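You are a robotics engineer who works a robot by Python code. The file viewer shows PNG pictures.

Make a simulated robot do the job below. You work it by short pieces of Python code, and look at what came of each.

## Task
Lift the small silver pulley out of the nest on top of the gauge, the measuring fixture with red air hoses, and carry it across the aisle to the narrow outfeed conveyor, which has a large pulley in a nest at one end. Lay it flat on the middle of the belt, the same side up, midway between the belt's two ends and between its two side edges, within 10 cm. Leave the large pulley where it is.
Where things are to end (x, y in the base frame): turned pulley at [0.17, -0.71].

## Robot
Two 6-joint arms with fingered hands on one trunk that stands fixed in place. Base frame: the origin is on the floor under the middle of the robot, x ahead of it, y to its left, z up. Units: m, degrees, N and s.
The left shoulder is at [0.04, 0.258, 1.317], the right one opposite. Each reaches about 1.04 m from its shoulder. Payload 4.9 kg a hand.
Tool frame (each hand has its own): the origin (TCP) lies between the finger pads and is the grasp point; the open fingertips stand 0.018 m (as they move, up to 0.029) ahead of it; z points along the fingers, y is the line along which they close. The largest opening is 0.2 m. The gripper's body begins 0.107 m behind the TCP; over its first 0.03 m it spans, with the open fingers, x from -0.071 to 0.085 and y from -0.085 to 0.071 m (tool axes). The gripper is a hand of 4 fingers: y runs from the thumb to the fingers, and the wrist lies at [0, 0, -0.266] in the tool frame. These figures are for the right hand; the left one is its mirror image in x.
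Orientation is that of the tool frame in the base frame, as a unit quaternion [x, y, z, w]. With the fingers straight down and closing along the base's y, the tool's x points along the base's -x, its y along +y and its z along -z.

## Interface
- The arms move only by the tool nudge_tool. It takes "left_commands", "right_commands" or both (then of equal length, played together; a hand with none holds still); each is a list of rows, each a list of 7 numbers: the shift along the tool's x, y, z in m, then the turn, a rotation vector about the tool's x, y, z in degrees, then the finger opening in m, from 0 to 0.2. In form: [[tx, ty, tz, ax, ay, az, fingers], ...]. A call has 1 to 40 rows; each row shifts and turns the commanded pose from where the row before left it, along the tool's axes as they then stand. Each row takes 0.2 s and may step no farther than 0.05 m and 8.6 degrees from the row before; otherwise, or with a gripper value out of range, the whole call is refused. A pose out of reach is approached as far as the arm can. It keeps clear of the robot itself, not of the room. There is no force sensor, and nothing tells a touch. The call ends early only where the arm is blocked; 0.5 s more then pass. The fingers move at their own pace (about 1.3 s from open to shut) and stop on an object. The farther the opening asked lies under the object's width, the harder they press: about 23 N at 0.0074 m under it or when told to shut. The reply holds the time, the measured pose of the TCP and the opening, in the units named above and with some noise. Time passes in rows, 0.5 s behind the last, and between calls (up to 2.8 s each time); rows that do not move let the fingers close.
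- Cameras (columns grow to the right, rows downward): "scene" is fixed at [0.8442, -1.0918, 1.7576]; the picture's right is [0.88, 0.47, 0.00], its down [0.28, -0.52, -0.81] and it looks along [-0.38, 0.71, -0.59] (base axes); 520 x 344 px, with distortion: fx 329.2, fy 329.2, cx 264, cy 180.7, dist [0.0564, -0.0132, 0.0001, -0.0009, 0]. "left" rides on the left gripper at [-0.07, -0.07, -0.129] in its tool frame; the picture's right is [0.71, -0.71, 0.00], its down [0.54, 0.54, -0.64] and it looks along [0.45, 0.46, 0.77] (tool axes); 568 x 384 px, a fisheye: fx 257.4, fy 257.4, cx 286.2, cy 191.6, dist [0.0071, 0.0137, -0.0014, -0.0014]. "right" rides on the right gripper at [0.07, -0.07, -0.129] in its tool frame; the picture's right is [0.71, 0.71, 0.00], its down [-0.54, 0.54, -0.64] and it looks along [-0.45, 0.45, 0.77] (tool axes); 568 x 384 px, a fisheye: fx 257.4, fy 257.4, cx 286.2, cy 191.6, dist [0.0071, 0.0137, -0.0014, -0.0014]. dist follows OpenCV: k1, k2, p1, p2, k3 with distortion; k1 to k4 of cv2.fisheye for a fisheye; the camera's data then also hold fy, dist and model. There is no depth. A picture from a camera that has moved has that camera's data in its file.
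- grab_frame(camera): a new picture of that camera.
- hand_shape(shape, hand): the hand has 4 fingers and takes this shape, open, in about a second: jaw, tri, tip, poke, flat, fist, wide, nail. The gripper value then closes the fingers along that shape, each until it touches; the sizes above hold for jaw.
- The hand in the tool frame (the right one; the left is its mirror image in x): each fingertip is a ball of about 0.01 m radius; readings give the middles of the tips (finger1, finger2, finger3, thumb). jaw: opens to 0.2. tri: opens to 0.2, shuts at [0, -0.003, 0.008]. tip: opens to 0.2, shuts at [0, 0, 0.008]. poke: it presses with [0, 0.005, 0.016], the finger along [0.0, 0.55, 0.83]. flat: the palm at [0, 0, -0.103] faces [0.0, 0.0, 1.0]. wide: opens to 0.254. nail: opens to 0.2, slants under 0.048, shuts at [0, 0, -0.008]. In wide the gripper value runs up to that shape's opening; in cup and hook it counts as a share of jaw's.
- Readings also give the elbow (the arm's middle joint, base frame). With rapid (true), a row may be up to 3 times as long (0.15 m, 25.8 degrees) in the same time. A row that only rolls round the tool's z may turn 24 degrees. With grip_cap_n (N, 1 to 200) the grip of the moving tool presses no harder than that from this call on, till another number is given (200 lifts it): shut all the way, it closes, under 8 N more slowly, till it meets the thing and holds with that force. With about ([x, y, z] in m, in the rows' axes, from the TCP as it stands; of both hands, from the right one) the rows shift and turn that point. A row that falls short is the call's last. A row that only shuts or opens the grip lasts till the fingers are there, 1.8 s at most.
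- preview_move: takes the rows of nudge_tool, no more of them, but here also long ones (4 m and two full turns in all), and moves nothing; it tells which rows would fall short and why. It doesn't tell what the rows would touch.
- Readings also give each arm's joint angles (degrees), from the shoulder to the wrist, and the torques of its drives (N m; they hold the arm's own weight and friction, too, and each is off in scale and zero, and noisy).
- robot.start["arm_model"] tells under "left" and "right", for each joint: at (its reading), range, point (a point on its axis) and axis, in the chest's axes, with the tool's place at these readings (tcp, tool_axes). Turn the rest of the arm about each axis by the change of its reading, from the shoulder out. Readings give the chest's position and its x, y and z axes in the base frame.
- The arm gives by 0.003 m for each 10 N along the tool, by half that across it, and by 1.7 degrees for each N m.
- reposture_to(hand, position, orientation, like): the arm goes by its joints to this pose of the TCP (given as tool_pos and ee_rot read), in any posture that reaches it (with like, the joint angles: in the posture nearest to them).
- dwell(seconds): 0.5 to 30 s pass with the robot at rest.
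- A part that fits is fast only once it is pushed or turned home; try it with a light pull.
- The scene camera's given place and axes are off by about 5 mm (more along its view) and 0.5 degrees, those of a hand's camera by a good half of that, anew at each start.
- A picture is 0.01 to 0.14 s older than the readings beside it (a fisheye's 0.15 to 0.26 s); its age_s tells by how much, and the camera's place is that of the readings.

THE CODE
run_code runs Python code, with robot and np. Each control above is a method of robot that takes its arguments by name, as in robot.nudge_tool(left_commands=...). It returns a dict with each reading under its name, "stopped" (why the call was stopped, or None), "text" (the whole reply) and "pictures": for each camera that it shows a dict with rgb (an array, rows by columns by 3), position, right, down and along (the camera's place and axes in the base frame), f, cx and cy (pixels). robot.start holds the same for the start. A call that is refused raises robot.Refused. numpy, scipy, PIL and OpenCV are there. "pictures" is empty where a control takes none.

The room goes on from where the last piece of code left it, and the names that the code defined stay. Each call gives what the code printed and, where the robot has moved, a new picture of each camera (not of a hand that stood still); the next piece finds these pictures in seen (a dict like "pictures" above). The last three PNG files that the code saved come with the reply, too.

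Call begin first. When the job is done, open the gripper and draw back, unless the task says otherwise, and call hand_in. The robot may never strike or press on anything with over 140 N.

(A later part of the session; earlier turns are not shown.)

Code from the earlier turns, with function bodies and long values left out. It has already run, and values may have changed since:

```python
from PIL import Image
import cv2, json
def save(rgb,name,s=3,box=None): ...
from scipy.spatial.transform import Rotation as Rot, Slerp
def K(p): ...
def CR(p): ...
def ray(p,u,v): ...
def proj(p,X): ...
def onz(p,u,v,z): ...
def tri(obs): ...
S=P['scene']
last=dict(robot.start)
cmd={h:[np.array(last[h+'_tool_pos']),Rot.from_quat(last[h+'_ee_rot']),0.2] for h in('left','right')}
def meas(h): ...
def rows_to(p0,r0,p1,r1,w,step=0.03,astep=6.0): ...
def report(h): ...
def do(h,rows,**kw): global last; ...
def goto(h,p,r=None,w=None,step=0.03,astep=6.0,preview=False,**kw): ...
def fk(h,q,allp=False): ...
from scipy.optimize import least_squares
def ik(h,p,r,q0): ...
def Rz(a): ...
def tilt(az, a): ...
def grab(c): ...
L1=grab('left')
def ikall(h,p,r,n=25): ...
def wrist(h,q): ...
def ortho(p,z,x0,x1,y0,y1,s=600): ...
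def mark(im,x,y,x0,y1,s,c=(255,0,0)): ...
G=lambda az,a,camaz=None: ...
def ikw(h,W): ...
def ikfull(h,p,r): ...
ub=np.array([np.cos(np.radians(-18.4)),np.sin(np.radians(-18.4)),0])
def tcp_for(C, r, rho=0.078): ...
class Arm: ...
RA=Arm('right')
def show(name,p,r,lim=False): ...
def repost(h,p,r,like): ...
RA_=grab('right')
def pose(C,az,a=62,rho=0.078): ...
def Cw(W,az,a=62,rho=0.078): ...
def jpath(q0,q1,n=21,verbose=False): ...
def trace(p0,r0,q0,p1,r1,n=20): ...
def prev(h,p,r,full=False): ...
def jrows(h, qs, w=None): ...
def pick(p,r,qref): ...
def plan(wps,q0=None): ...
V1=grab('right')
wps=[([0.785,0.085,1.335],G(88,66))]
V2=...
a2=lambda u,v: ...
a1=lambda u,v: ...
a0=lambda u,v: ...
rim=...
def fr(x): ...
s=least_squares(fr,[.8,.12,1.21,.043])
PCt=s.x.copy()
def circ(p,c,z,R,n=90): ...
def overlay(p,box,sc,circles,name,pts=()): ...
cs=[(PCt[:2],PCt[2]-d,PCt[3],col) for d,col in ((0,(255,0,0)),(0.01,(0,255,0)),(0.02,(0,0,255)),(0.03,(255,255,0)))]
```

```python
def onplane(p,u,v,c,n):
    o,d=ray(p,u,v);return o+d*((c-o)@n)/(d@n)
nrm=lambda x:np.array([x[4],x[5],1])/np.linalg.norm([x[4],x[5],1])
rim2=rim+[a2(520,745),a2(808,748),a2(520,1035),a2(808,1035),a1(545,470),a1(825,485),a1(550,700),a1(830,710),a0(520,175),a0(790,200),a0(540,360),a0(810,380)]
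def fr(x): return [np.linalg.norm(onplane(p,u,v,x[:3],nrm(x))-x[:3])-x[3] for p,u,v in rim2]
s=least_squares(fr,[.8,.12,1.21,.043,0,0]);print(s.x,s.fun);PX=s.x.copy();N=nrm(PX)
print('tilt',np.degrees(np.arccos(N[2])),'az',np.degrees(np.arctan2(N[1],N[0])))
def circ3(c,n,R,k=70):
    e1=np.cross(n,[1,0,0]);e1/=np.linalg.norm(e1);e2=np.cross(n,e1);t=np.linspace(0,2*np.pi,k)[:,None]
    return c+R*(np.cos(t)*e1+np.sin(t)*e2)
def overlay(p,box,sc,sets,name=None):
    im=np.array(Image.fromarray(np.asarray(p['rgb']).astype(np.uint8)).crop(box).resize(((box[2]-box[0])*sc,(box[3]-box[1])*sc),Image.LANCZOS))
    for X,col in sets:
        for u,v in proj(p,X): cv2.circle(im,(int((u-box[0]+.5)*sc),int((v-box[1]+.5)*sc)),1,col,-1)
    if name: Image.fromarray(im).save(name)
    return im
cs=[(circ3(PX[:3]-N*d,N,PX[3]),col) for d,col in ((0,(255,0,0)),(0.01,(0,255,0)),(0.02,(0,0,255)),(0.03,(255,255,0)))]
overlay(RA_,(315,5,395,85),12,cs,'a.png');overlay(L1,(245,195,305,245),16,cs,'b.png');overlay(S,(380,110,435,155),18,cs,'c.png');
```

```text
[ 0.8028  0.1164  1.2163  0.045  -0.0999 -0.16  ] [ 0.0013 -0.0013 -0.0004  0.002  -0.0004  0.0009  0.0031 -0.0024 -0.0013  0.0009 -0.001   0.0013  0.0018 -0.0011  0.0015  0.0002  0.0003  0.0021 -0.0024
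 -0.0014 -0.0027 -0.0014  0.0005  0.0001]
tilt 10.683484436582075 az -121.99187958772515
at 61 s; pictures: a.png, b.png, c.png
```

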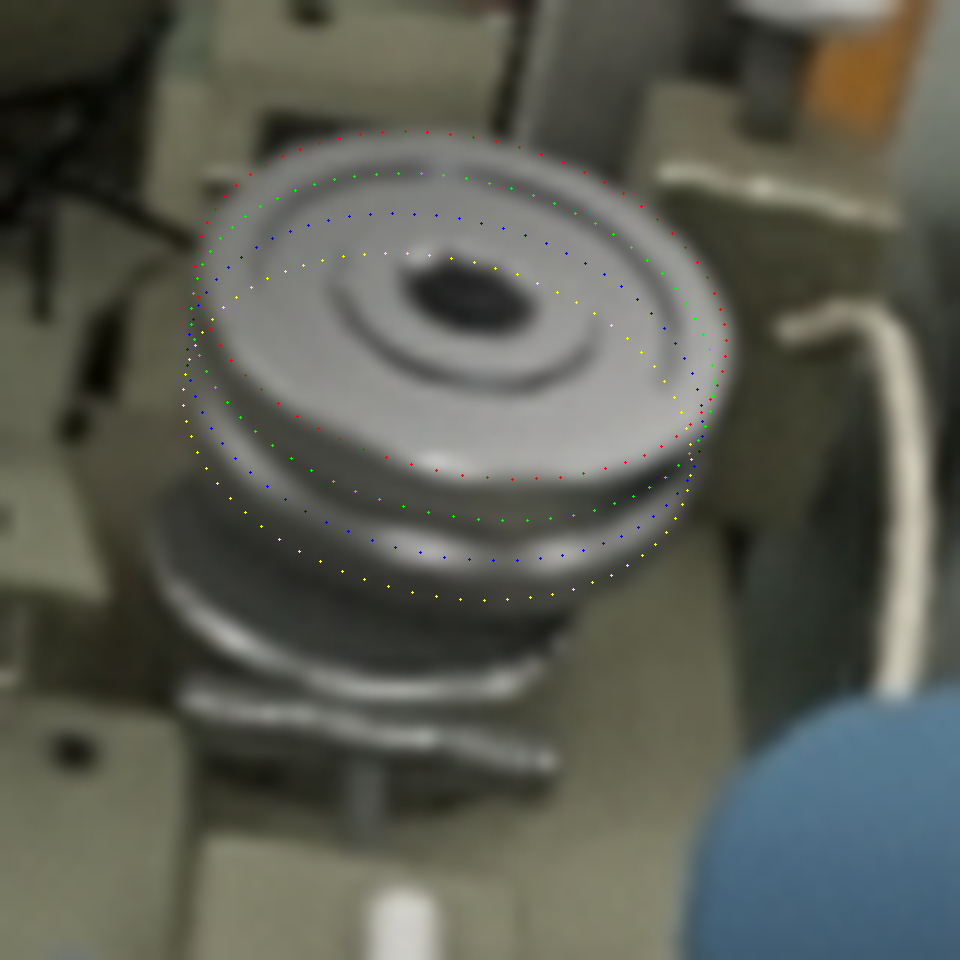

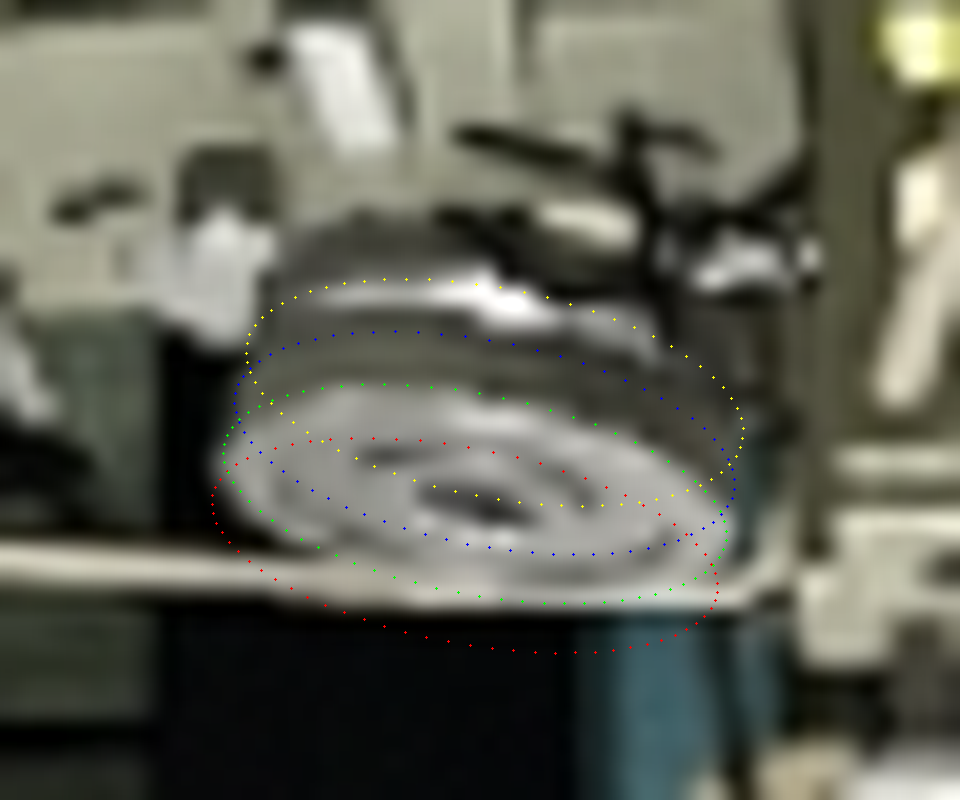

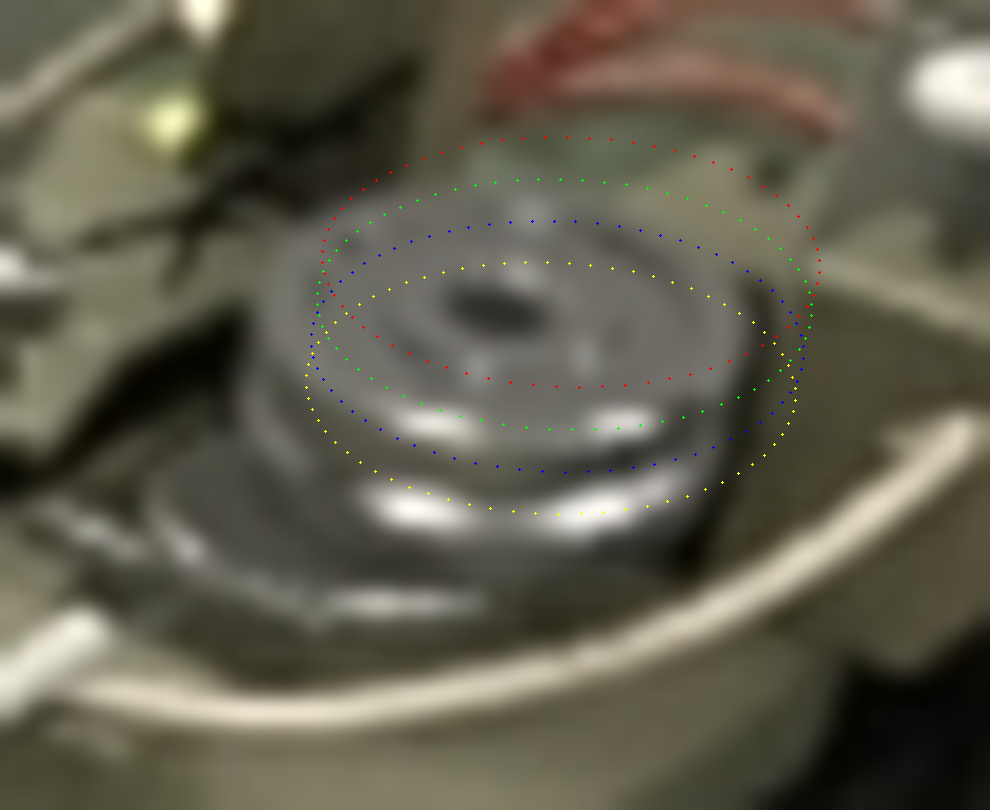

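```python
def tips_world():
    p,r=meas('right');return p+r.apply(np.array(last['right_fingertips']))
def ball(p,c,R=0.011):
    n=(c-p['position']);n/=np.linalg.norm(n);return circ3(c,n,R,30)
overlay(V2,(130,40,450,300),4,[(ball(V2,c),(255,0,0)) for c in tips_world()],'a.png')
wps=[([0.72,-0.03,1.335],G(88,66)),([0.68,-0.17,1.30],G(80,72)),([0.70,-0.17,1.21],G(75,95))]
if plan(wps):
    for p,r in wps: goto('right',p,r,step=0.025)
    robot.dwell(seconds=0.5)
    V3=grab('right');u,v=proj(V3,PX[:3])[0].astype(int);print(u,v)
    overlay(V3,(u-60,max(v-40,0),u+60,v+60),10,cs[:1],'b.png');
```

```text
[ 0.72  -0.03   1.335] [  67.    1.    0.   66. -157.  133. -144.] margin 6.3 maxstep 2.3 elbow [ 0.3954 -0.2676  1.1992]
[ 0.68 -0.17  1.3 ] [  51.   21.    0.   83. -131.  121. -132.] margin 7.8 maxstep 1.6 elbow [ 0.3327 -0.3903  1.1242]
[ 0.7  -0.17  1.21] [  34.   21.    0.   81.  -99.   93. -138.] margin 34.2 maxstep 2.0 elbow [ 0.2599 -0.392   1.0449]
right t 62.3 pos [ 0.7193 -0.0281  1.3349] z [ 0.0362  0.9117 -0.4094] y [ 0.6952 -0.3172 -0.645 ] w 0.1391 q [66.3, 1.3, 0.0, 66.4, -157.2, 132.8, -143.3] stopped None
  err [-0.0007  0.0019 -0.0001] 0.31
right t 63.9 pos [ 0.6771 -0.1699  1.2985] z [ 0.1627  0.9368 -0.3098] y [ 0.6606 -0.3366 -0.671 ] w 0.1391 q [50.9, 20.8, 0.0, 83.7, -130.8, 121.4, -132.0] stopped None
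  err [-0.0029  0.0001 -0.0015] 0.21
right t 65.2 pos [ 0.6973 -0.1697  1.2101] z [0.2539 0.963  0.0903] y [ 0.7003 -0.1187 -0.7039] w 0.1391 q [33.3, 21.1, 0.0, 81.5, -98.4, 92.6, -137.9] stopped None
  err [-0.0027  0.0003  0.0001] 0.29
303 81
at 66 s; pictures: scene, right, a.png, b.png
```

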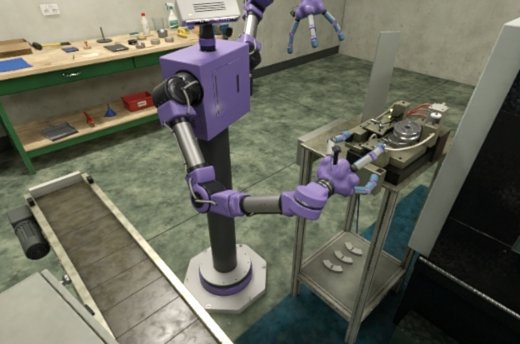

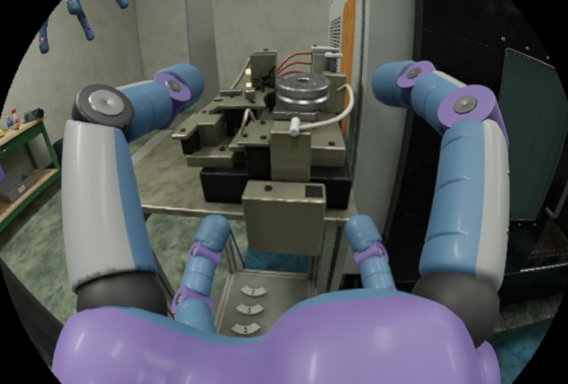

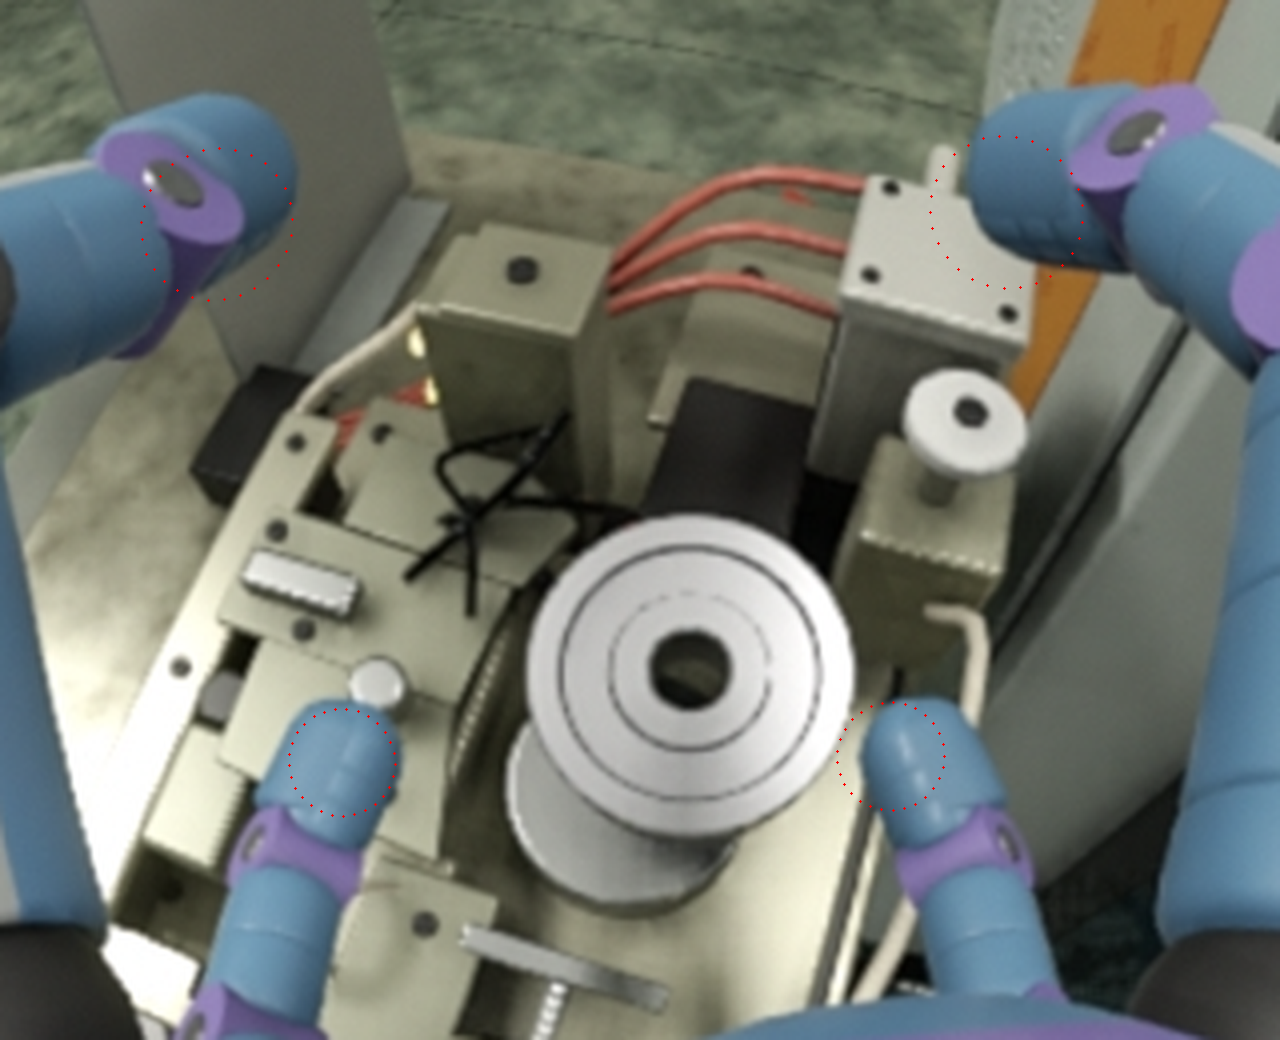

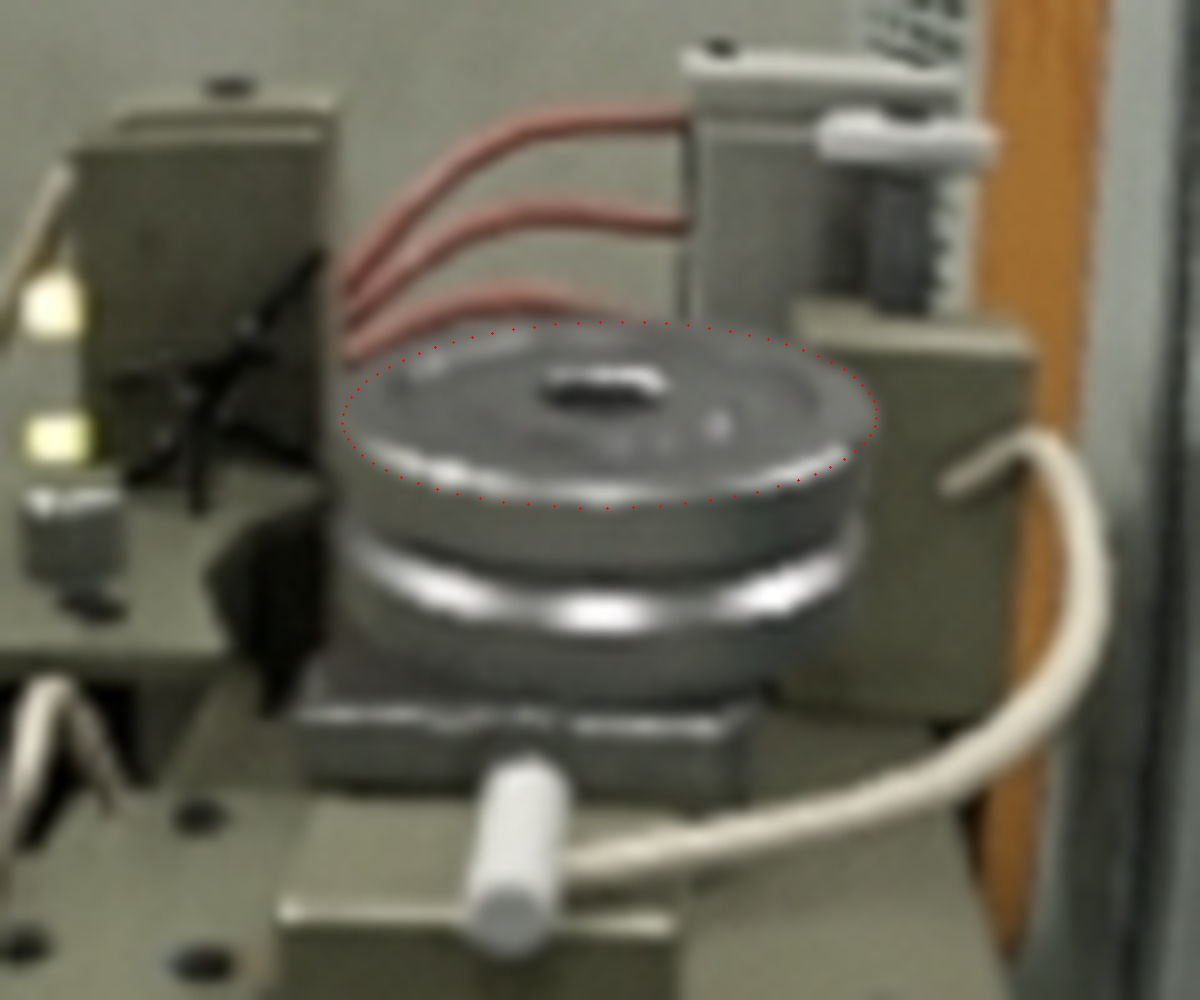

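```python
GS=lambda az,a: G(az,a)*Rz(-90)
wps=[([0.64,-0.27,1.30],G(80,72))]
plan(wps)
for p,r in wps: goto('right',p,r)
rows=[[0,0,0,0,0,18,0.14]]*15
print(robot.preview_move(right_commands=rows)['text'])
do('right',rows);cmd['right'][1]=GS(80,72)
V4=grab('right')
wps=[([0.70,-0.08,1.31],GS(82,72))]
if plan(wps):
    for p,r in wps: goto('right',p,r,step=0.025)
    robot.dwell(seconds=0.5)
    V5=grab('right');overlay(V5,(0,0,568,384),2,cs[:1],'a.png')
```

```text
[ 0.64 -0.27  1.3 ] [  47.   36.    0.   84. -117.  122. -135.] margin 35.0 maxstep 2.1 elbow [ 0.2854 -0.4751  1.1353]
right t 67.1 pos [ 0.6387 -0.2697  1.302 ] z [ 0.1642  0.9362 -0.3106] y [ 0.6531 -0.3392 -0.677 ] w 0.1391 q [47.4, 35.7, 0.0, 84.0, -116.6, 121.9, -134.6] stopped None
  err [-0.0013  0.0003  0.002 ] 0.42
every row is in reach
right fingertips at the last pose, as now bent (base frame): [[0.587, -0.236, 1.351], [0.698, -0.255, 1.35], [0.692, -0.29, 1.243], [0.581, -0.27, 1.244]]
right t 70.6 pos [ 0.6376 -0.2709  1.2992] z [ 0.1619  0.9377 -0.3076] y [0.7409 0.0904 0.6655] w 0.1391 q [47.2, 35.8, 0.0, 84.1, -116.2, 121.8, 135.4] stopped None
[ 0.7  -0.08  1.31] [  55.    9.    0.   80. -142.  122.  138.] margin 22.0 maxstep 1.6 elbow [ 0.3614 -0.3147  1.1331]
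right t 72.6 pos [ 0.6977 -0.0796  1.3093] z [ 0.1252  0.9419 -0.3118] y [0.7343 0.1234 0.6675] w 0.1391 q [55.1, 8.7, 0.0, 80.2, -142.4, 122.9, 137.6] stopped None
  err [-0.0023  0.0004 -0.0007] 0.5
at 73 s; pictures: scene, right, a.png
```

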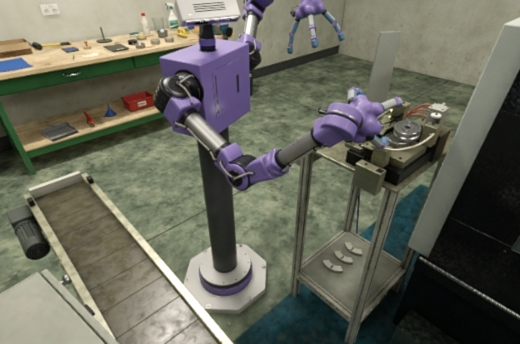

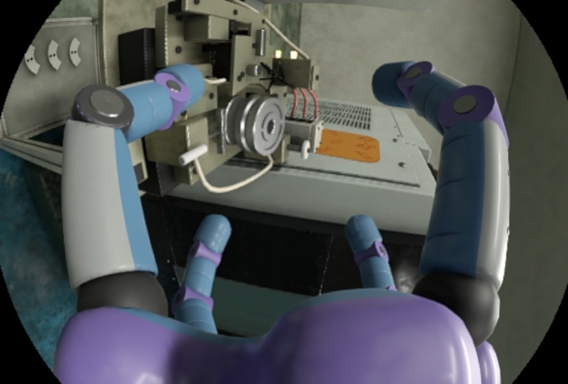

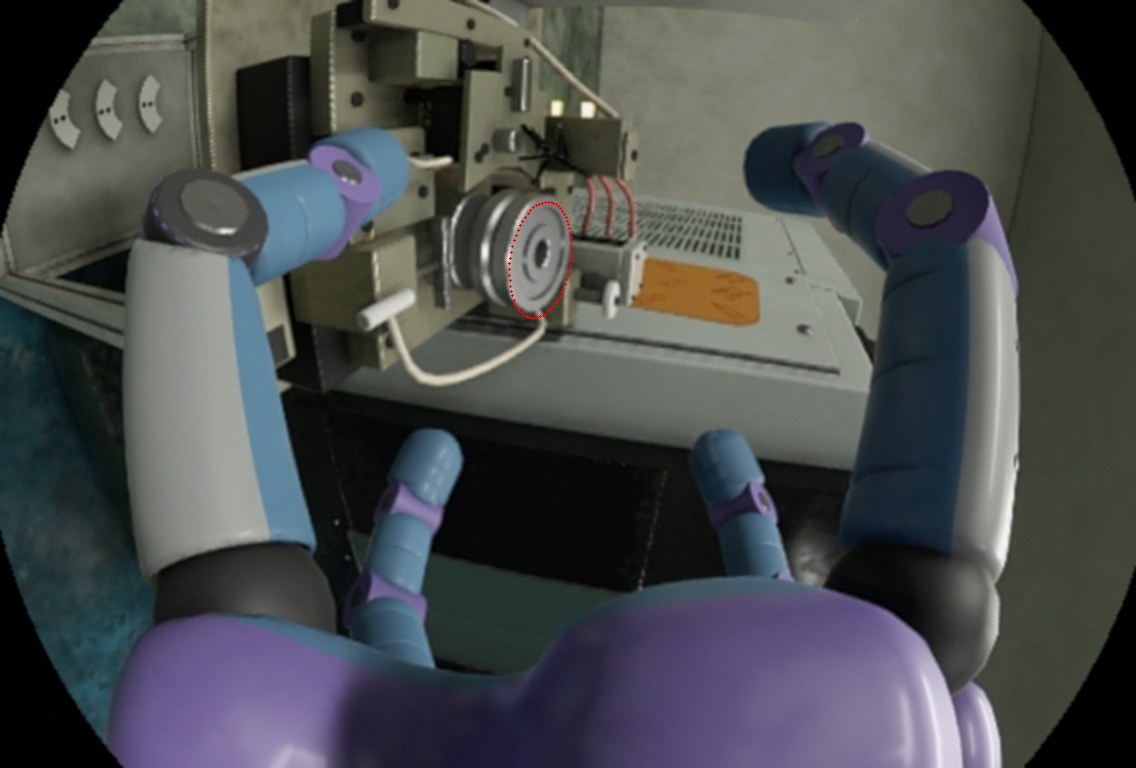

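```python
IDX=[0,1,3,4,5,6]
def jac(q):
    p,R=fk('right',q);J=np.zeros((6,6))
    for k,i in enumerate(IDX):
        d=np.array(q,float);d[i]+=0.01;p2,R2_=fk('right',d)
        J[:3,k]=(p2-p)/np.radians(0.01);J[3:,k]=Rot.from_matrix(R2_@R.T).as_rotvec()/np.radians(0.01)
    return J
def wpose(q1,q2,q4,az,a=60):
    r=GS(az,a);W=wrist('right',[q1,q2,0,q4,0,0,0]);return W+r.apply([0,0,0.2657]),r
def qfull(q1,q2,q4,az,a=60):
    p,r=wpose(q1,q2,q4,az,a);q,e=ik('right',p,r,[q1,q2,0,q4,-70,110,90]);return q,e,p
for c in ((0,90,90,85),(0,90,100,85),(-10,90,90,85),(5,90,80,85),(0,90,90,60)):
    q,e,p=qfull(*c);q[:4]=[c[0],c[1],0,c[2]];J=jac(q);U,Sv,Vt=np.linalg.svd(J);n=Vt[-1]
    A=np.vstack([n,J[3],J[4]]);Pn=np.eye(6)-np.linalg.pinv(A)@A;v=Pn@np.eye(6)[1];v/=v[1]
    print(c,q.round(0),p,'n',n.round(2),'v',v.round(2),'twist',(J@v).round(3))
```

```text
(0, 90, 90, 85) [  0.  90.   0.  90. -62. 103. 105.] [ 0.4907 -0.4348  1.1841] n [ 0.45 -0.48 -0.   -0.65  0.3   0.25] v [0.97 1.   0.   0.49 0.98 0.25] twist [-0.064  0.006  0.822 -0.     0.     0.276]
(0, 90, 100, 85) [  0.  90.   0. 100. -58.  92. 115.] [ 0.4903 -0.3652  1.1841] n [-0.39  0.5   0.    0.65 -0.31 -0.29] v [1.23 1.   0.   0.61 1.   0.36] twist [-0.066  0.006  0.865  0.    -0.     0.288]
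(-10, 90, 90, 85) [-10.  90.   0.  90. -59.  97. 100.] [ 0.4841 -0.4348  1.1093] n [-0.44  0.47  0.    0.66 -0.29 -0.27] v [0.89 1.   0.23 0.39 0.95 0.22] twist [ 0.018  0.102  0.778 -0.    -0.     0.554]
(5, 90, 80, 85) [  5.  90.   0.  80. -71. 119.  96.] [ 0.4774 -0.5034  1.2206] n [ 0.5  -0.44 -0.   -0.65  0.31  0.18] v [ 0.75  1.   -0.1   0.4   0.95  0.16] twist [-0.101 -0.037  0.786  0.     0.     0.095]
(0, 90, 90, 60) [  0.  90.   0.  90. -54.  76. 129.] [ 0.5857 -0.4647  1.1841] n [-0.41  0.43  0.    0.7  -0.28 -0.29] v [0.91 1.   0.   0.41 0.67 0.58] twist [-0.011  0.006  0.797  0.     0.     0.055]
at 73 s; pictures: none, as the robot has not moved
```

```python
def tcpS(C,r,rho=0.078): return np.array(C)-r.apply([-rho/2,-rho/2,0.008])
def CS(p,r,rho=0.078): return np.array(p)+r.apply([-rho/2,-rho/2,0.008])
def densify(J,dq=5):
    out=[np.array(J[0],float)]
    for a,b in zip(J[:-1],J[1:]):
        a=np.array(a,float);b=np.array(b,float);n=int(np.ceil(np.abs(b-a).max()/dq))
        out+=[a+(b-a)*k/n for k in range(1,n+1)]
    return out
def checkJ(J,q0,a=60,verbose=True):
    q=np.array(q0,float);mm=999;poses=[]
    for c in densify(J,3):
        p,r=wpose(*c,a);s=np.array(q);s[[0,1,3]]=c[:3]
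        sol=RA.ik(p,r,False);sol=[s+((x-s+180)%360-180) for x in sol if x[5]>0 and abs(x[1]-c[1])<3]
        if sol: q=min(sol,key=lambda x:np.abs(x-s).sum());mm=min(mm,RA.margin(q))
        elif abs(c[1]-90)>4: print('no sol',c);mm=-999
        if verbose and any(np.allclose(c,j) for j in J): print(np.round(c,0),q.round(0),'pinch',CS(p,r).round(3),'wrist',(p-r.apply([0,0,.2657])).round(3),'min margin so far',round(mm,1))
    return mm
for az in (170,178,186):
  for sft in (0.02,0.03,0.04):
    r=GS(az,60);print(az,sft,[s.round(0).tolist() for s in RA.ik(tcpS(np.array([.17,-.71,.917])+sft*ub,r),r)])
J=[(45,20,85,82),(15,55,92,85),(-4,82,90,85),(4,98,90,85),(-15,112,88,95),(-38,112,80,120),(-48,109,72,150),(-47,108,73,178),(-44,100,78,178)]
checkJ(J,last['right_joint angles'])
```

```text
170 0.02 [[-38.0, 96.0, 0.0, 77.0, -143.0, 151.0, -23.0], [-38.0, 96.0, 0.0, 77.0, 162.0, -151.0, -78.0]]
170 0.03 [[-46.0, 103.0, 0.0, 74.0, -125.0, 139.0, -16.0], [-46.0, 103.0, 0.0, 74.0, 161.0, -139.0, -90.0]]
170 0.04 [[-51.0, 107.0, 0.0, 72.0, -117.0, 134.0, -15.0], [-51.0, 107.0, 0.0, 72.0, 162.0, -134.0, -96.0]]
178 0.02 []
178 0.03 [[-41.0, 100.0, 0.0, 80.0, -138.0, 143.0, -20.0], [-41.0, 100.0, 0.0, 80.0, 154.0, -143.0, -88.0]]
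178 0.04 [[-47.0, 105.0, 0.0, 78.0, -126.0, 135.0, -16.0], [-47.0, 105.0, 0.0, 78.0, 154.0, -135.0, -95.0]]
186 0.02 []
186 0.03 []
186 0.04 [[-42.0, 101.0, 0.0, 83.0, -140.0, 139.0, -20.0], [-42.0, 101.0, 0.0, 83.0, 147.0, -139.0, -93.0]]
[45. 20. 85. 82.] [  45.   20.    0.   85. -147.  133.  125.] pinch [ 0.663 -0.201  1.141] wrist [ 0.634 -0.409  1.326] min margin so far 16.9
[15. 55. 92. 85.] [  15.   55.    0.   92. -102.  113.  115.] pinch [ 0.533 -0.371  1.027] wrist [ 0.515 -0.579  1.211] min margin so far 16.9
[-4. 82. 90. 85.] [ -4.  82.   0.  90. -69. 101. 103.] pinch [ 0.484 -0.451  1.046] wrist [ 0.466 -0.66   1.231] min margin so far 16.9
[ 4. 98. 90. 85.] [  4.  98.   0.  90. -56. 106. 107.] pinch [ 0.484 -0.451  1.219] wrist [ 0.466 -0.66   1.403] min margin so far 16.9
[-15. 112.  88.  95.] [-15. 112.   0.  88. -43. 108.  85.] pinch [ 0.477 -0.439  1.173] wrist [ 0.495 -0.647  1.358] min margin so far 16.9
[-38. 112.  80. 120.] [-38. 112.   0.  80. -65. 127.  40.] pinch [ 0.375 -0.517  1.015] wrist [ 0.48  -0.698  1.199] min margin so far 16.9
[-48. 109.  72. 150.] [ -48.  109.    0.   72. -104.  142.   -4.] pinch [ 0.255 -0.652  0.949] wrist [ 0.436 -0.757  1.134] min margin so far 16.9
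[-47. 108.  73. 178.] [ -47.  108.    0.   73. -128.  138.  -23.] pinch [ 0.224 -0.746  0.947] wrist [ 0.433 -0.753  1.132] min margin so far 16.9
[-44. 100.  78. 178.] [ -44.  100.    0.   78. -135.  138.  -19.] pinch [ 0.188 -0.731  0.905] wrist [ 0.397 -0.739  1.09 ] min margin so far 16.9
at 73 s; pictures: none, as the robot has not moved
```

```python
J=[(48,20,85,82),(22,55,92,85),(-2,80,90,85),(5,100,90,85),(-15,114,88,95),(-35,115,80,120),(-44,112,73,150),(-44,111,75,174)]
checkJ(J,last['right_joint angles'])
def Jrows(J,dq=5,a=60,w=None,step=0.049,astep=8.5):
    p0,r0,w0=cmd['right'];w=w0 if w is None else w;rows=[]
    for c in densify(J,dq):
        p,r=wpose(*c,a);rows+=rows_to(p0,r0,p,r,w,step,astep);p0,r0=p,r
    return rows,[p0,r0,w]
rows,end=Jrows(J,7,step=0.5,astep=60)
rF=GS(174,60);pF=tcpS(np.array([.17,-.71,.917])+0.03*ub,rF)
rows+=rows_to(end[0],end[1],pF,rF,0.14,0.5,60);print(len(rows))
print(robot.preview_move(right_commands=rows)['text'])
```

```text
[48. 20. 85. 82.] [  48.   20.    0.   85. -148.  135.  126.] pinch [ 0.662 -0.201  1.172] wrist [ 0.633 -0.409  1.357] min margin so far 15.8
[22. 55. 92. 85.] [  22.   55.    0.   92. -104.  118.  119.] pinch [ 0.543 -0.371  1.086] wrist [ 0.524 -0.579  1.27 ] min margin so far 15.8
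[-2. 80. 90. 85.] [ -2.  80.   0.  90. -72. 102. 104.] pinch [ 0.486 -0.449  1.047] wrist [ 0.468 -0.658  1.232] min margin so far 15.8
[  5. 100.  90.  85.] [  5. 100.   0.  90. -54. 107. 108.] pinch [ 0.481 -0.449  1.24 ] wrist [ 0.463 -0.658  1.425] min margin so far 15.8
[-15. 114.  88.  95.] [-15. 114.   0.  88. -41. 108.  85.] pinch [ 0.481 -0.433  1.186] wrist [ 0.499 -0.642  1.371] min margin so far 15.8
[-35. 115.  80. 120.] [-35. 115.   0.  80. -64. 130.  40.] pinch [ 0.393 -0.507  1.056] wrist [ 0.498 -0.688  1.241] min margin so far 15.8
[-44. 112.  73. 150.] [ -44.  112.    0.   73. -107.  150.   -7.] pinch [ 0.284 -0.636  0.992] wrist [ 0.466 -0.741  1.177] min margin so far 14.2
[-44. 111.  75. 174.] [ -44.  111.    0.   75. -127.  146.  -24.] pinch [ 0.252 -0.71   0.979] wrist [ 0.46  -0.732  1.164] min margin so far 13.7
30
every row is in reach
right fingertips at the last pose, as now bent (base frame): [[0.135, -0.771, 1.014], [0.147, -0.659, 1.014], [0.203, -0.664, 0.916], [0.191, -0.777, 0.916]]
at 73 s; pictures: scene
```

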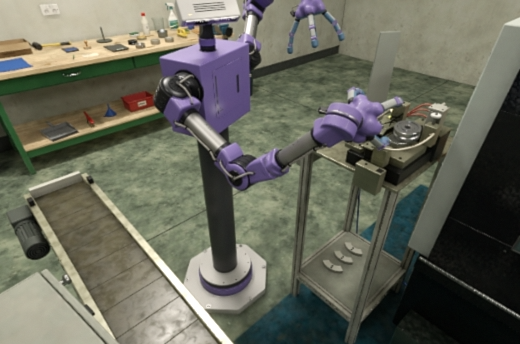

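```python
def Rn(N):
    a=np.cross([0,0,1],N);return Rot.from_rotvec(a/np.linalg.norm(a)*np.arccos(N[2]))
rG=Rn(N)*GS(78,60);Cg=PX[:3]-0.012*N
print(rG.apply([0,0,1]),Cg)
fw=np.array([np.cos(np.radians(78)),np.sin(np.radians(78)),0])
wps=[(tcpS(Cg-0.07*fw+[0,0,0.06],rG),rG)]
plan(wps+[(tcpS(Cg,rG),rG)])
goto('right',*wps[0],w=0.16,step=0.02);robot.dwell(seconds=0.5)
V6=grab('right');overlay(V6,(150,50,370,260),6,cs[:1],'a.png');save(V5['rgb'],'b.png',7,(160,30,340,200))
```

```text
[ 0.2217  0.9138 -0.3405] [0.804  0.1183 1.2045]
[0.7885 0.0616 1.3189] [  66.   -7.    0.   60. -154.  107.  137.] margin 9.7 maxstep 1.4 elbow [ 0.392  -0.2101  1.1982]
[0.803  0.1301 1.2589] [  65.  -13.    0.   53. -154.   97.  136.] margin 9.4 maxstep 0.6 elbow [ 0.3825 -0.1732  1.1914]
right t 75.3 pos [0.7848 0.0606 1.3184] z [ 0.2158  0.9142 -0.343 ] y [0.7022 0.0988 0.7051] w 0.1578 q [66.0, -7.4, 0.0, 60.8, -154.6, 107.7, 137.4] stopped None
  err [-0.0037 -0.001  -0.0005] 0.38
at 76 s; pictures: scene, right, a.png, b.png
```

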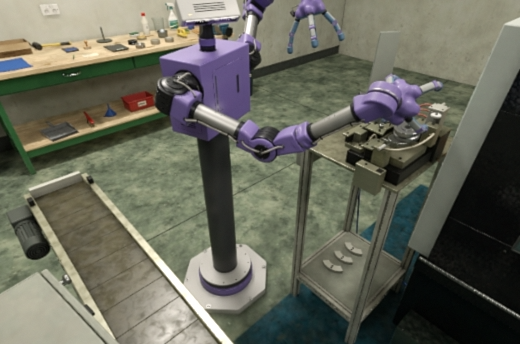

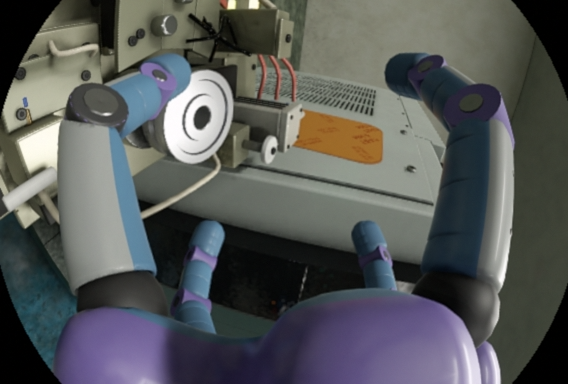

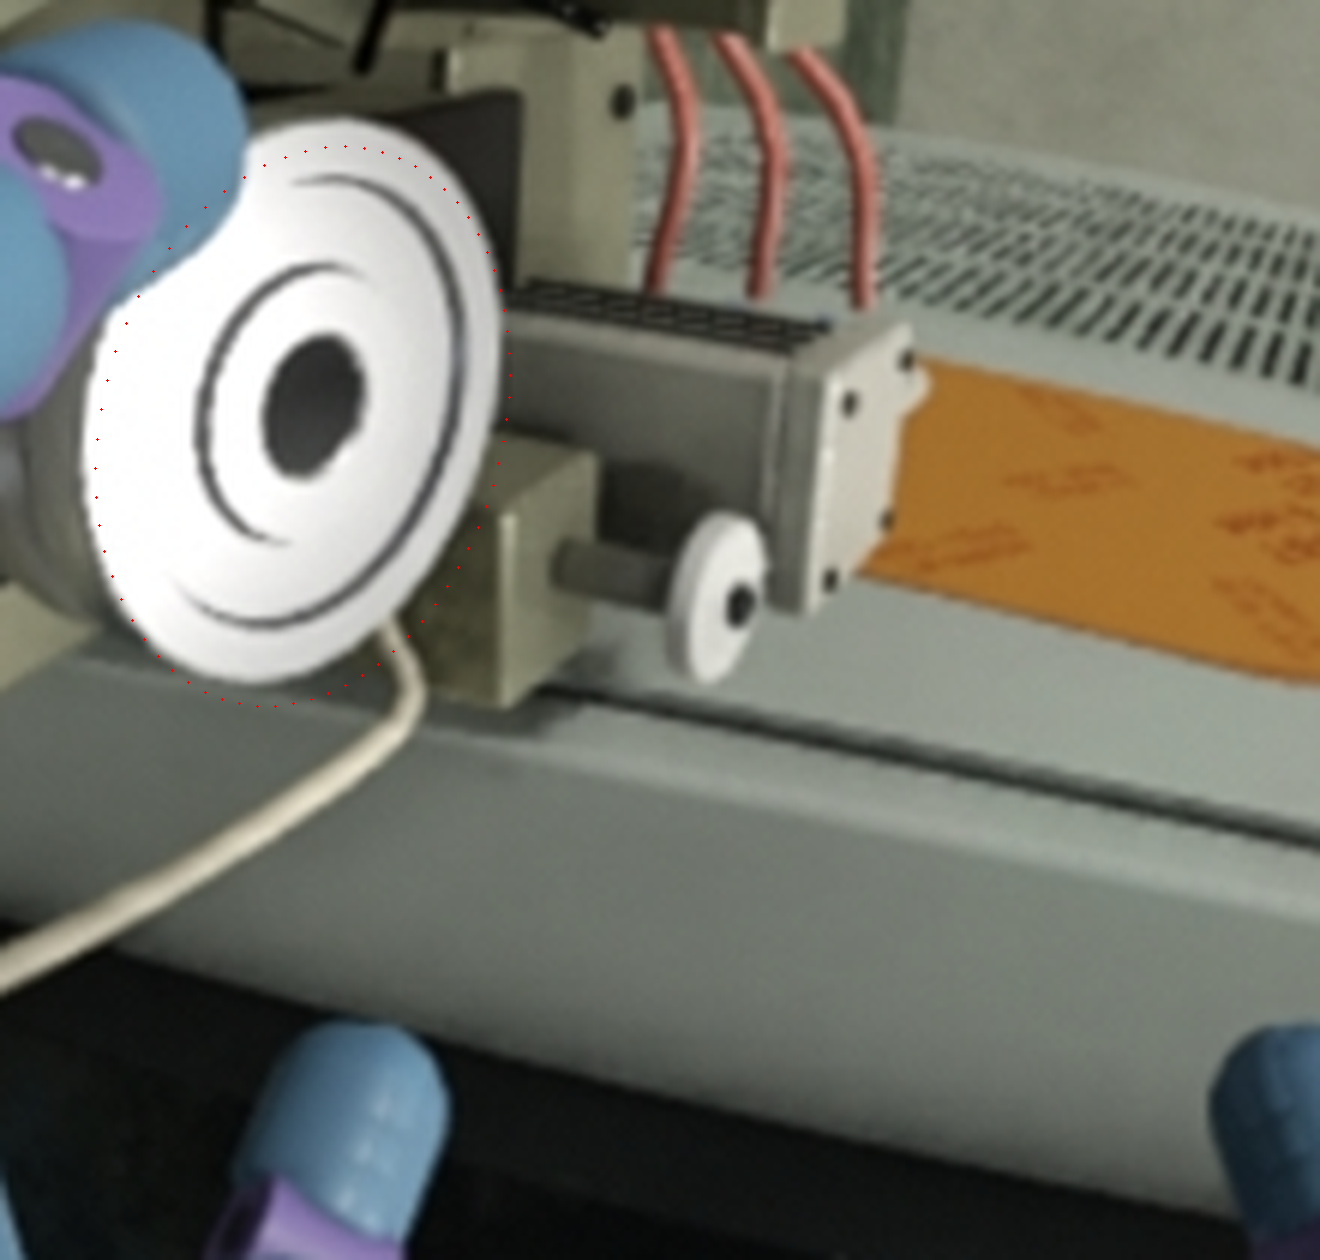

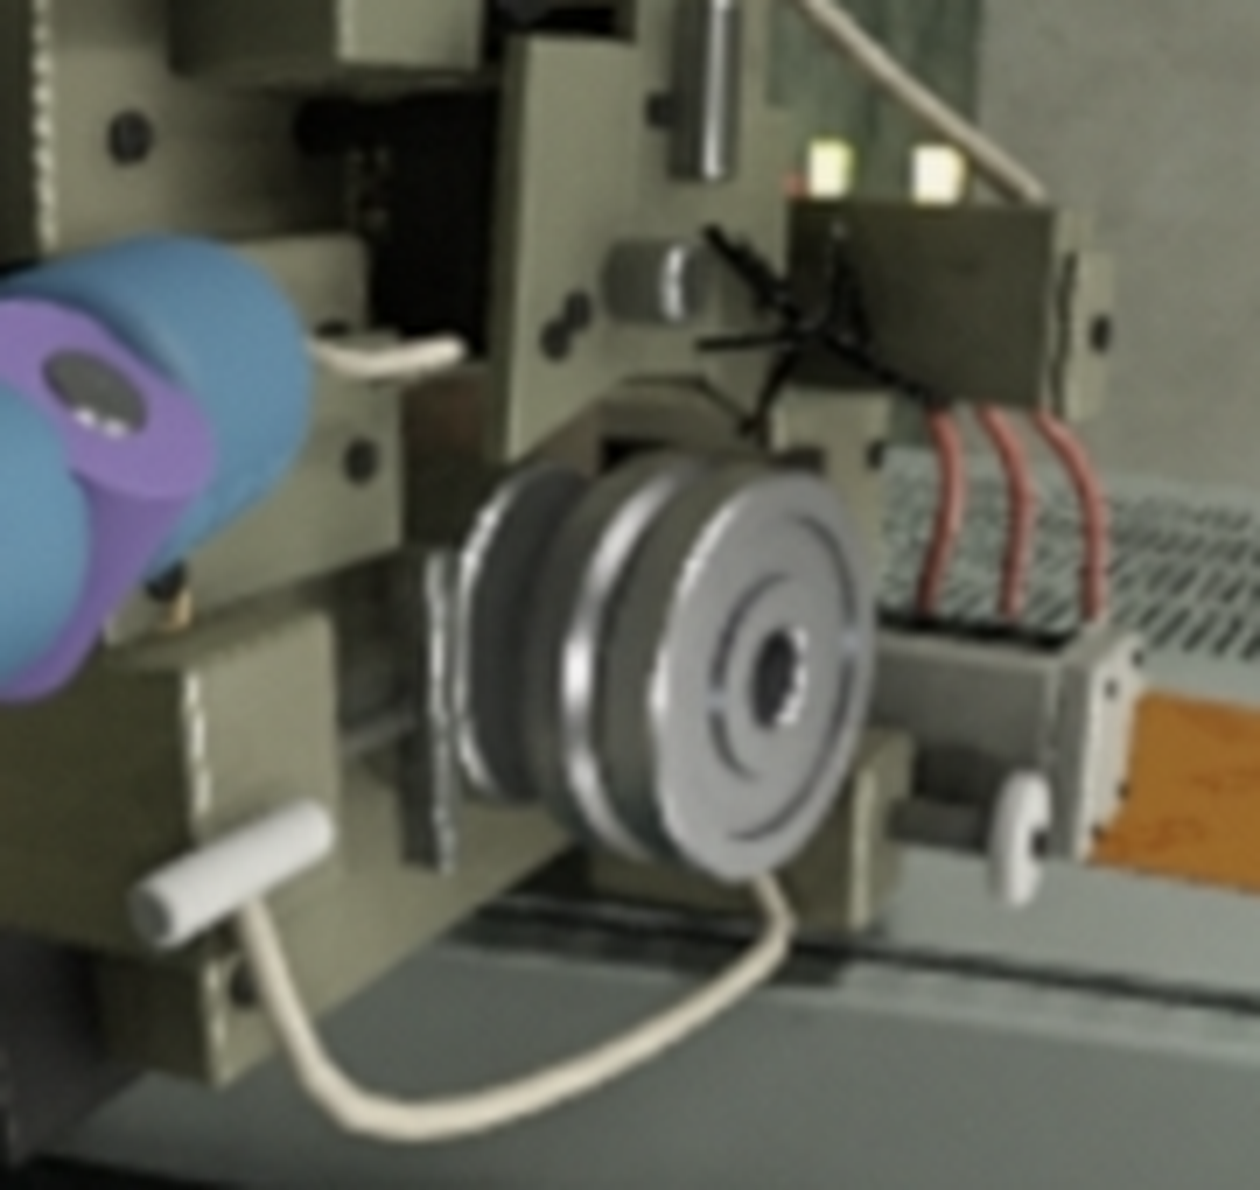

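```python
a3=lambda u,v:(V3,243+u/10-0.45,41+v/10-0.45);a5=lambda u,v:(V5,160+u/7-0.43,30+v/7-0.43);a6=lambda u,v:(V6,150+u/6-0.42,50+v/6-0.42)
F=dict(bore=[a2(663,887),a1(688,579),a0(668,266),a3(605,390),a5(780,678),a6(314,406)],
 c1=[a2(887,393),a1(868,162),a5(1112,688),a6(849,403),a3(720,48)],
 c2=[a2(912,285),a1(879,88),a5(1140,655),a6(906,360)],
 c3=[a2(1060,441),a5(1098,835),a6(830,580)],
 wd=[a2(1013,566),a5(1040,845),a6(740,604)],
 post=[a2(453,387),a1(471,144),a5(1101,332),a3(230,87)],
 bc1=[a2(880,718),a1(870,456),a0(810,175),a6(508,515),a5(868,765)],
 bc2=[a2(1048,762),a1(1028,497),a0(985,210),a6(505,705),a5(860,925),a3(1028,350)],
 scr=[a2(331,1205),a1(343,925),a0(370,608),a5(361,461),a3(198,817)],
 back=[a1(685,237),a2(738,390),a6(622,101),a0(546,53),a5(878,455)],
 wire=[a2(388,820),a1(397,550),a0(346,282),a5(700,346),a6(362,70),a3(195,510)],
 p1=[a1(289,712),a0(280,410),a5(577,310)],p2=[a1(298,743),a0(297,432),a5(557,340)],
 big=[a1(92,993),a0(74,748),a5(129,137)],
 plate=[a1(375,820),a0(392,495),a5(512,455)],
 knob=[a2(272,906),a1(294,607),a0(268,313),a5(688,280)],
 probe=[a1(452,1340),a0(612,870),a5(150,915),a3(512,918)])
def corr(p,x):
    Rm=CR(p);R2_=Rm@Rot.from_rotvec(x[3:6]).as_matrix();q=dict(p)
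    q['position']=np.array(p['position'])+Rm@x[:3];q['right'],q['down'],q['along']=R2_.T;return q
names=list(F);views=[RA_,V1,V2,V3,V5,V6];vi=lambda p:[i for i,v in enumerate(views) if v is p][0]
def res(x):
    cams=[corr(corr(v,x[:6]),x[6+6*i:12+6*i]) for i,v in enumerate(views)];o=6+6*len(views)
    out=[x[:3]/0.003,x[3:6]/np.radians(0.3),(x[6:o].reshape(-1,6)/np.array([.0006]*3+[np.radians(.15)]*3)).ravel()]
    for k,nm in enumerate(names):
        for p,u,v in F[nm]: out.append((proj(cams[vi(p)],x[o+3*k:o+3+3*k])[0]-[u,v])/0.5)
    return np.concatenate(out)
x0=np.r_[np.zeros(6+6*len(views)),np.concatenate([tri(F[n])[0] for n in names])]
s=least_squares(res,x0,loss='soft_l1');XC=s.x[:6];o=6+6*len(views)
print('mount',XC[:3],np.degrees(XC[3:]),'rms',np.sqrt(np.mean(s.fun[o:]**2))*0.5)
for k,nm in enumerate(names): print(nm,s.x[o+3*k:o+3+3*k])
cams=[corr(corr(v,XC),s.x[6+6*i:12+6*i]) for i,v in enumerate(views)]
rim3=rim[:8]+[a6(340,118),a6(500,340),a6(250,683),a6(83,460),a6(450,180),a6(440,555),a6(130,625),a5(790,472),a5(872,620),a5(735,880),a5(655,700),a3(340,410),a3(875,415),a3(610,322),a3(605,502)]+rim[8:]
def fr(x): return [np.linalg.norm(onplane(cams[vi(p)],u,v,x[:3],nrm(x))-x[:3])-x[3] for p,u,v in rim3]
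s2=least_squares(fr,PX,loss='soft_l1',f_scale=0.001);PX=s2.x.copy();N=nrm(PX);print(PX,s2.fun)
print('tilt',np.degrees(np.arccos(N[2])),'az',np.degrees(np.arctan2(N[1],N[0])))
cs=[(circ3(PX[:3]-N*d,N,PX[3]),col) for d,col in ((0,(255,0,0)),(0.015,(0,255,0)),(0.03,(255,255,0)))]
overlay(cams[4],(210,80,300,170),11,cs,'a.png')
V6c=corr(V6,XC);overlay(V6c,(100,30,450,290),3,cs[:1]+[(ball(V6c,c,0.01),(255,0,255)) for c in tips_world()],'b.png');
```

```text
mount [-0.0005  0.0027  0.0024] [-0.0465 -0.1569 -0.0368] rms 2.557353818681859
bore [0.8002 0.1137 1.2153]
c1 [0.854  0.2071 1.269 ]
c2 [0.8674 0.2449 1.2689]
c3 [0.8921 0.1937 1.2691]
wd [0.8764 0.1652 1.2605]
post [0.7573 0.218  1.2619]
bc1 [0.8525 0.152  1.2193]
bc2 [0.8924 0.1394 1.2187]
scr [0.7202 0.0537 1.1663]
back [0.8393 0.3002 1.1732]
wire [0.7366 0.1432 1.1928]
p1 [0.7094 0.0975 1.1894]
p2 [0.7114 0.0886 1.1896]
big [0.6571 0.0551 1.1314]
plate [0.7275 0.07   1.1863]
knob [0.7111 0.1174 1.2029]
probe [ 0.738  -0.0473  1.1872]
[ 0.8014  0.1154  1.2131  0.0452 -0.0716 -0.1556] [ 0.0006 -0.0011 -0.0002  0.0013  0.0004 -0.0004  0.0007 -0.0006 -0.0001  0.0009  0.0001 -0.0008 -0.0001  0.0011  0.0005 -0.0003  0.0002 -0.0001 -0.0003
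 -0.0007 -0.0002 -0.0011  0.0001 -0.0004 -0.0002  0.0001  0.0008]
tilt 9.721791149728025 az -114.7150507854419
at 76 s; pictures: a.png, b.png
```

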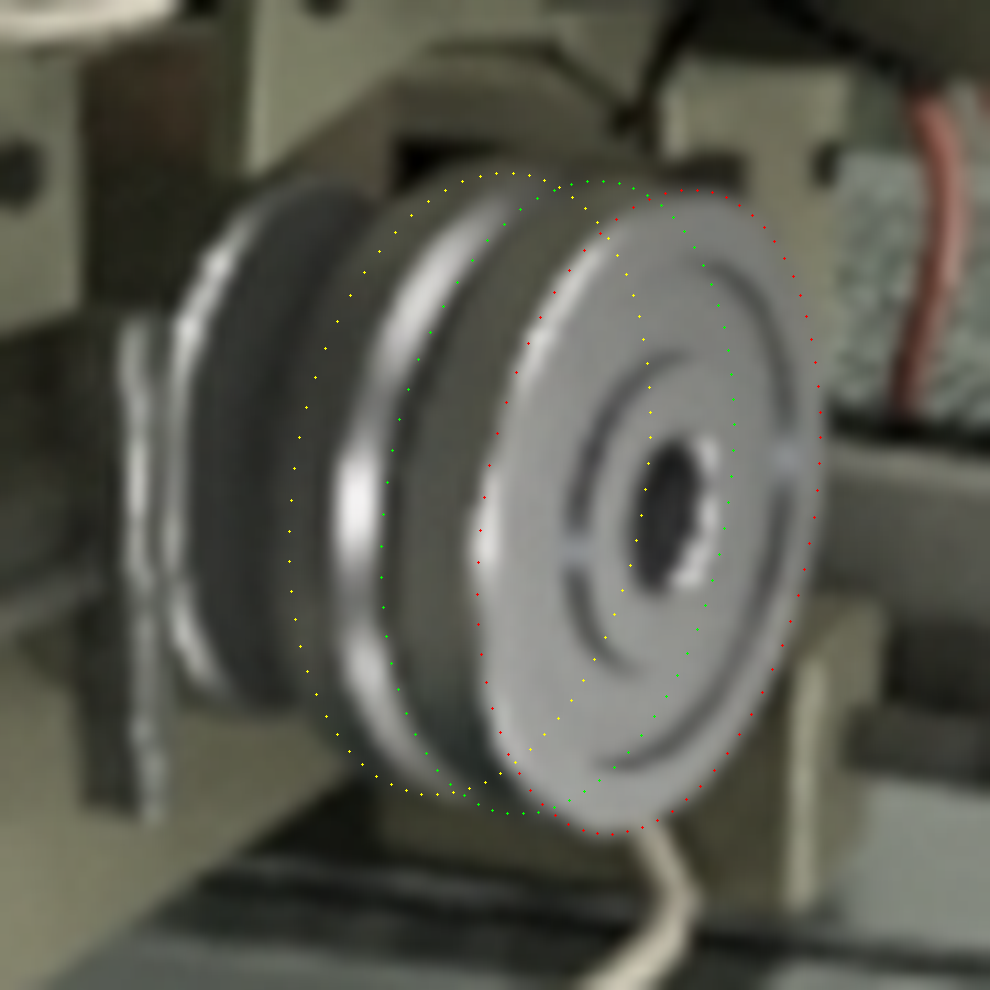

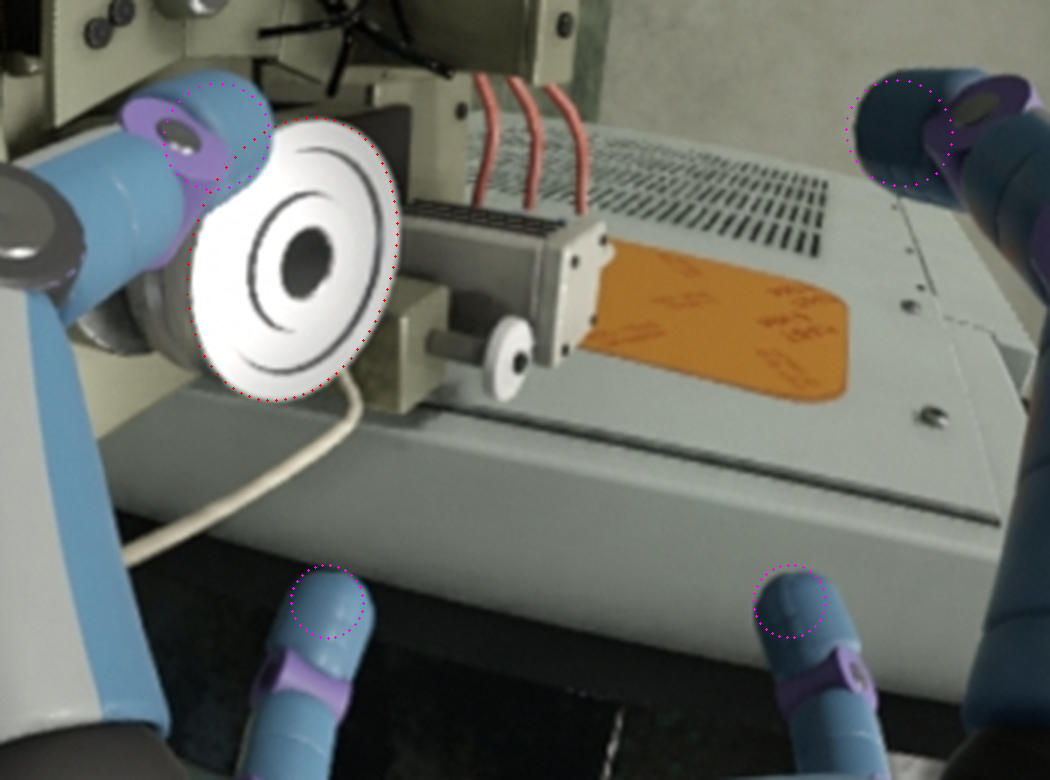

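```python
x0_,x1_,y0_,y1_,sc=0.68,0.92,0.0,0.22,3000
ims=[]
for c in (cams[2],cams[1]):
    im=ortho(c,1.1865,x0_,x1_,y0_,y1_,sc).copy()
    px=lambda X:(int((X[0]-x0_)*sc),int((y1_-X[1])*sc))
    cv2.circle(im,px(PX[:3]-0.012*N),int(.045*sc),(255,0,0),1)
    for az,col in ((78,(0,255,0)),(92,(0,128,255))):
        r=Rn(N)*GS(az,60);pT=tcpS(PX[:3]-0.011*N,r,0.079)
        for t in ([0,-.079,.008],[-.079,0,.008]):
            X=pT+r.apply(t);cv2.circle(im,px(X),int(.012*sc),col,1)
            if c is cams[2]: print(az,X)
    ims.append(im)
save(np.hstack(ims),'a.png',1)
```

```text
78 [0.7476 0.1288 1.2002]
78 [0.8567 0.1053 1.2044]
92 [0.7465 0.1154 1.1981]
92 [0.8578 0.1187 1.2065]
at 76 s; pictures: a.png
```

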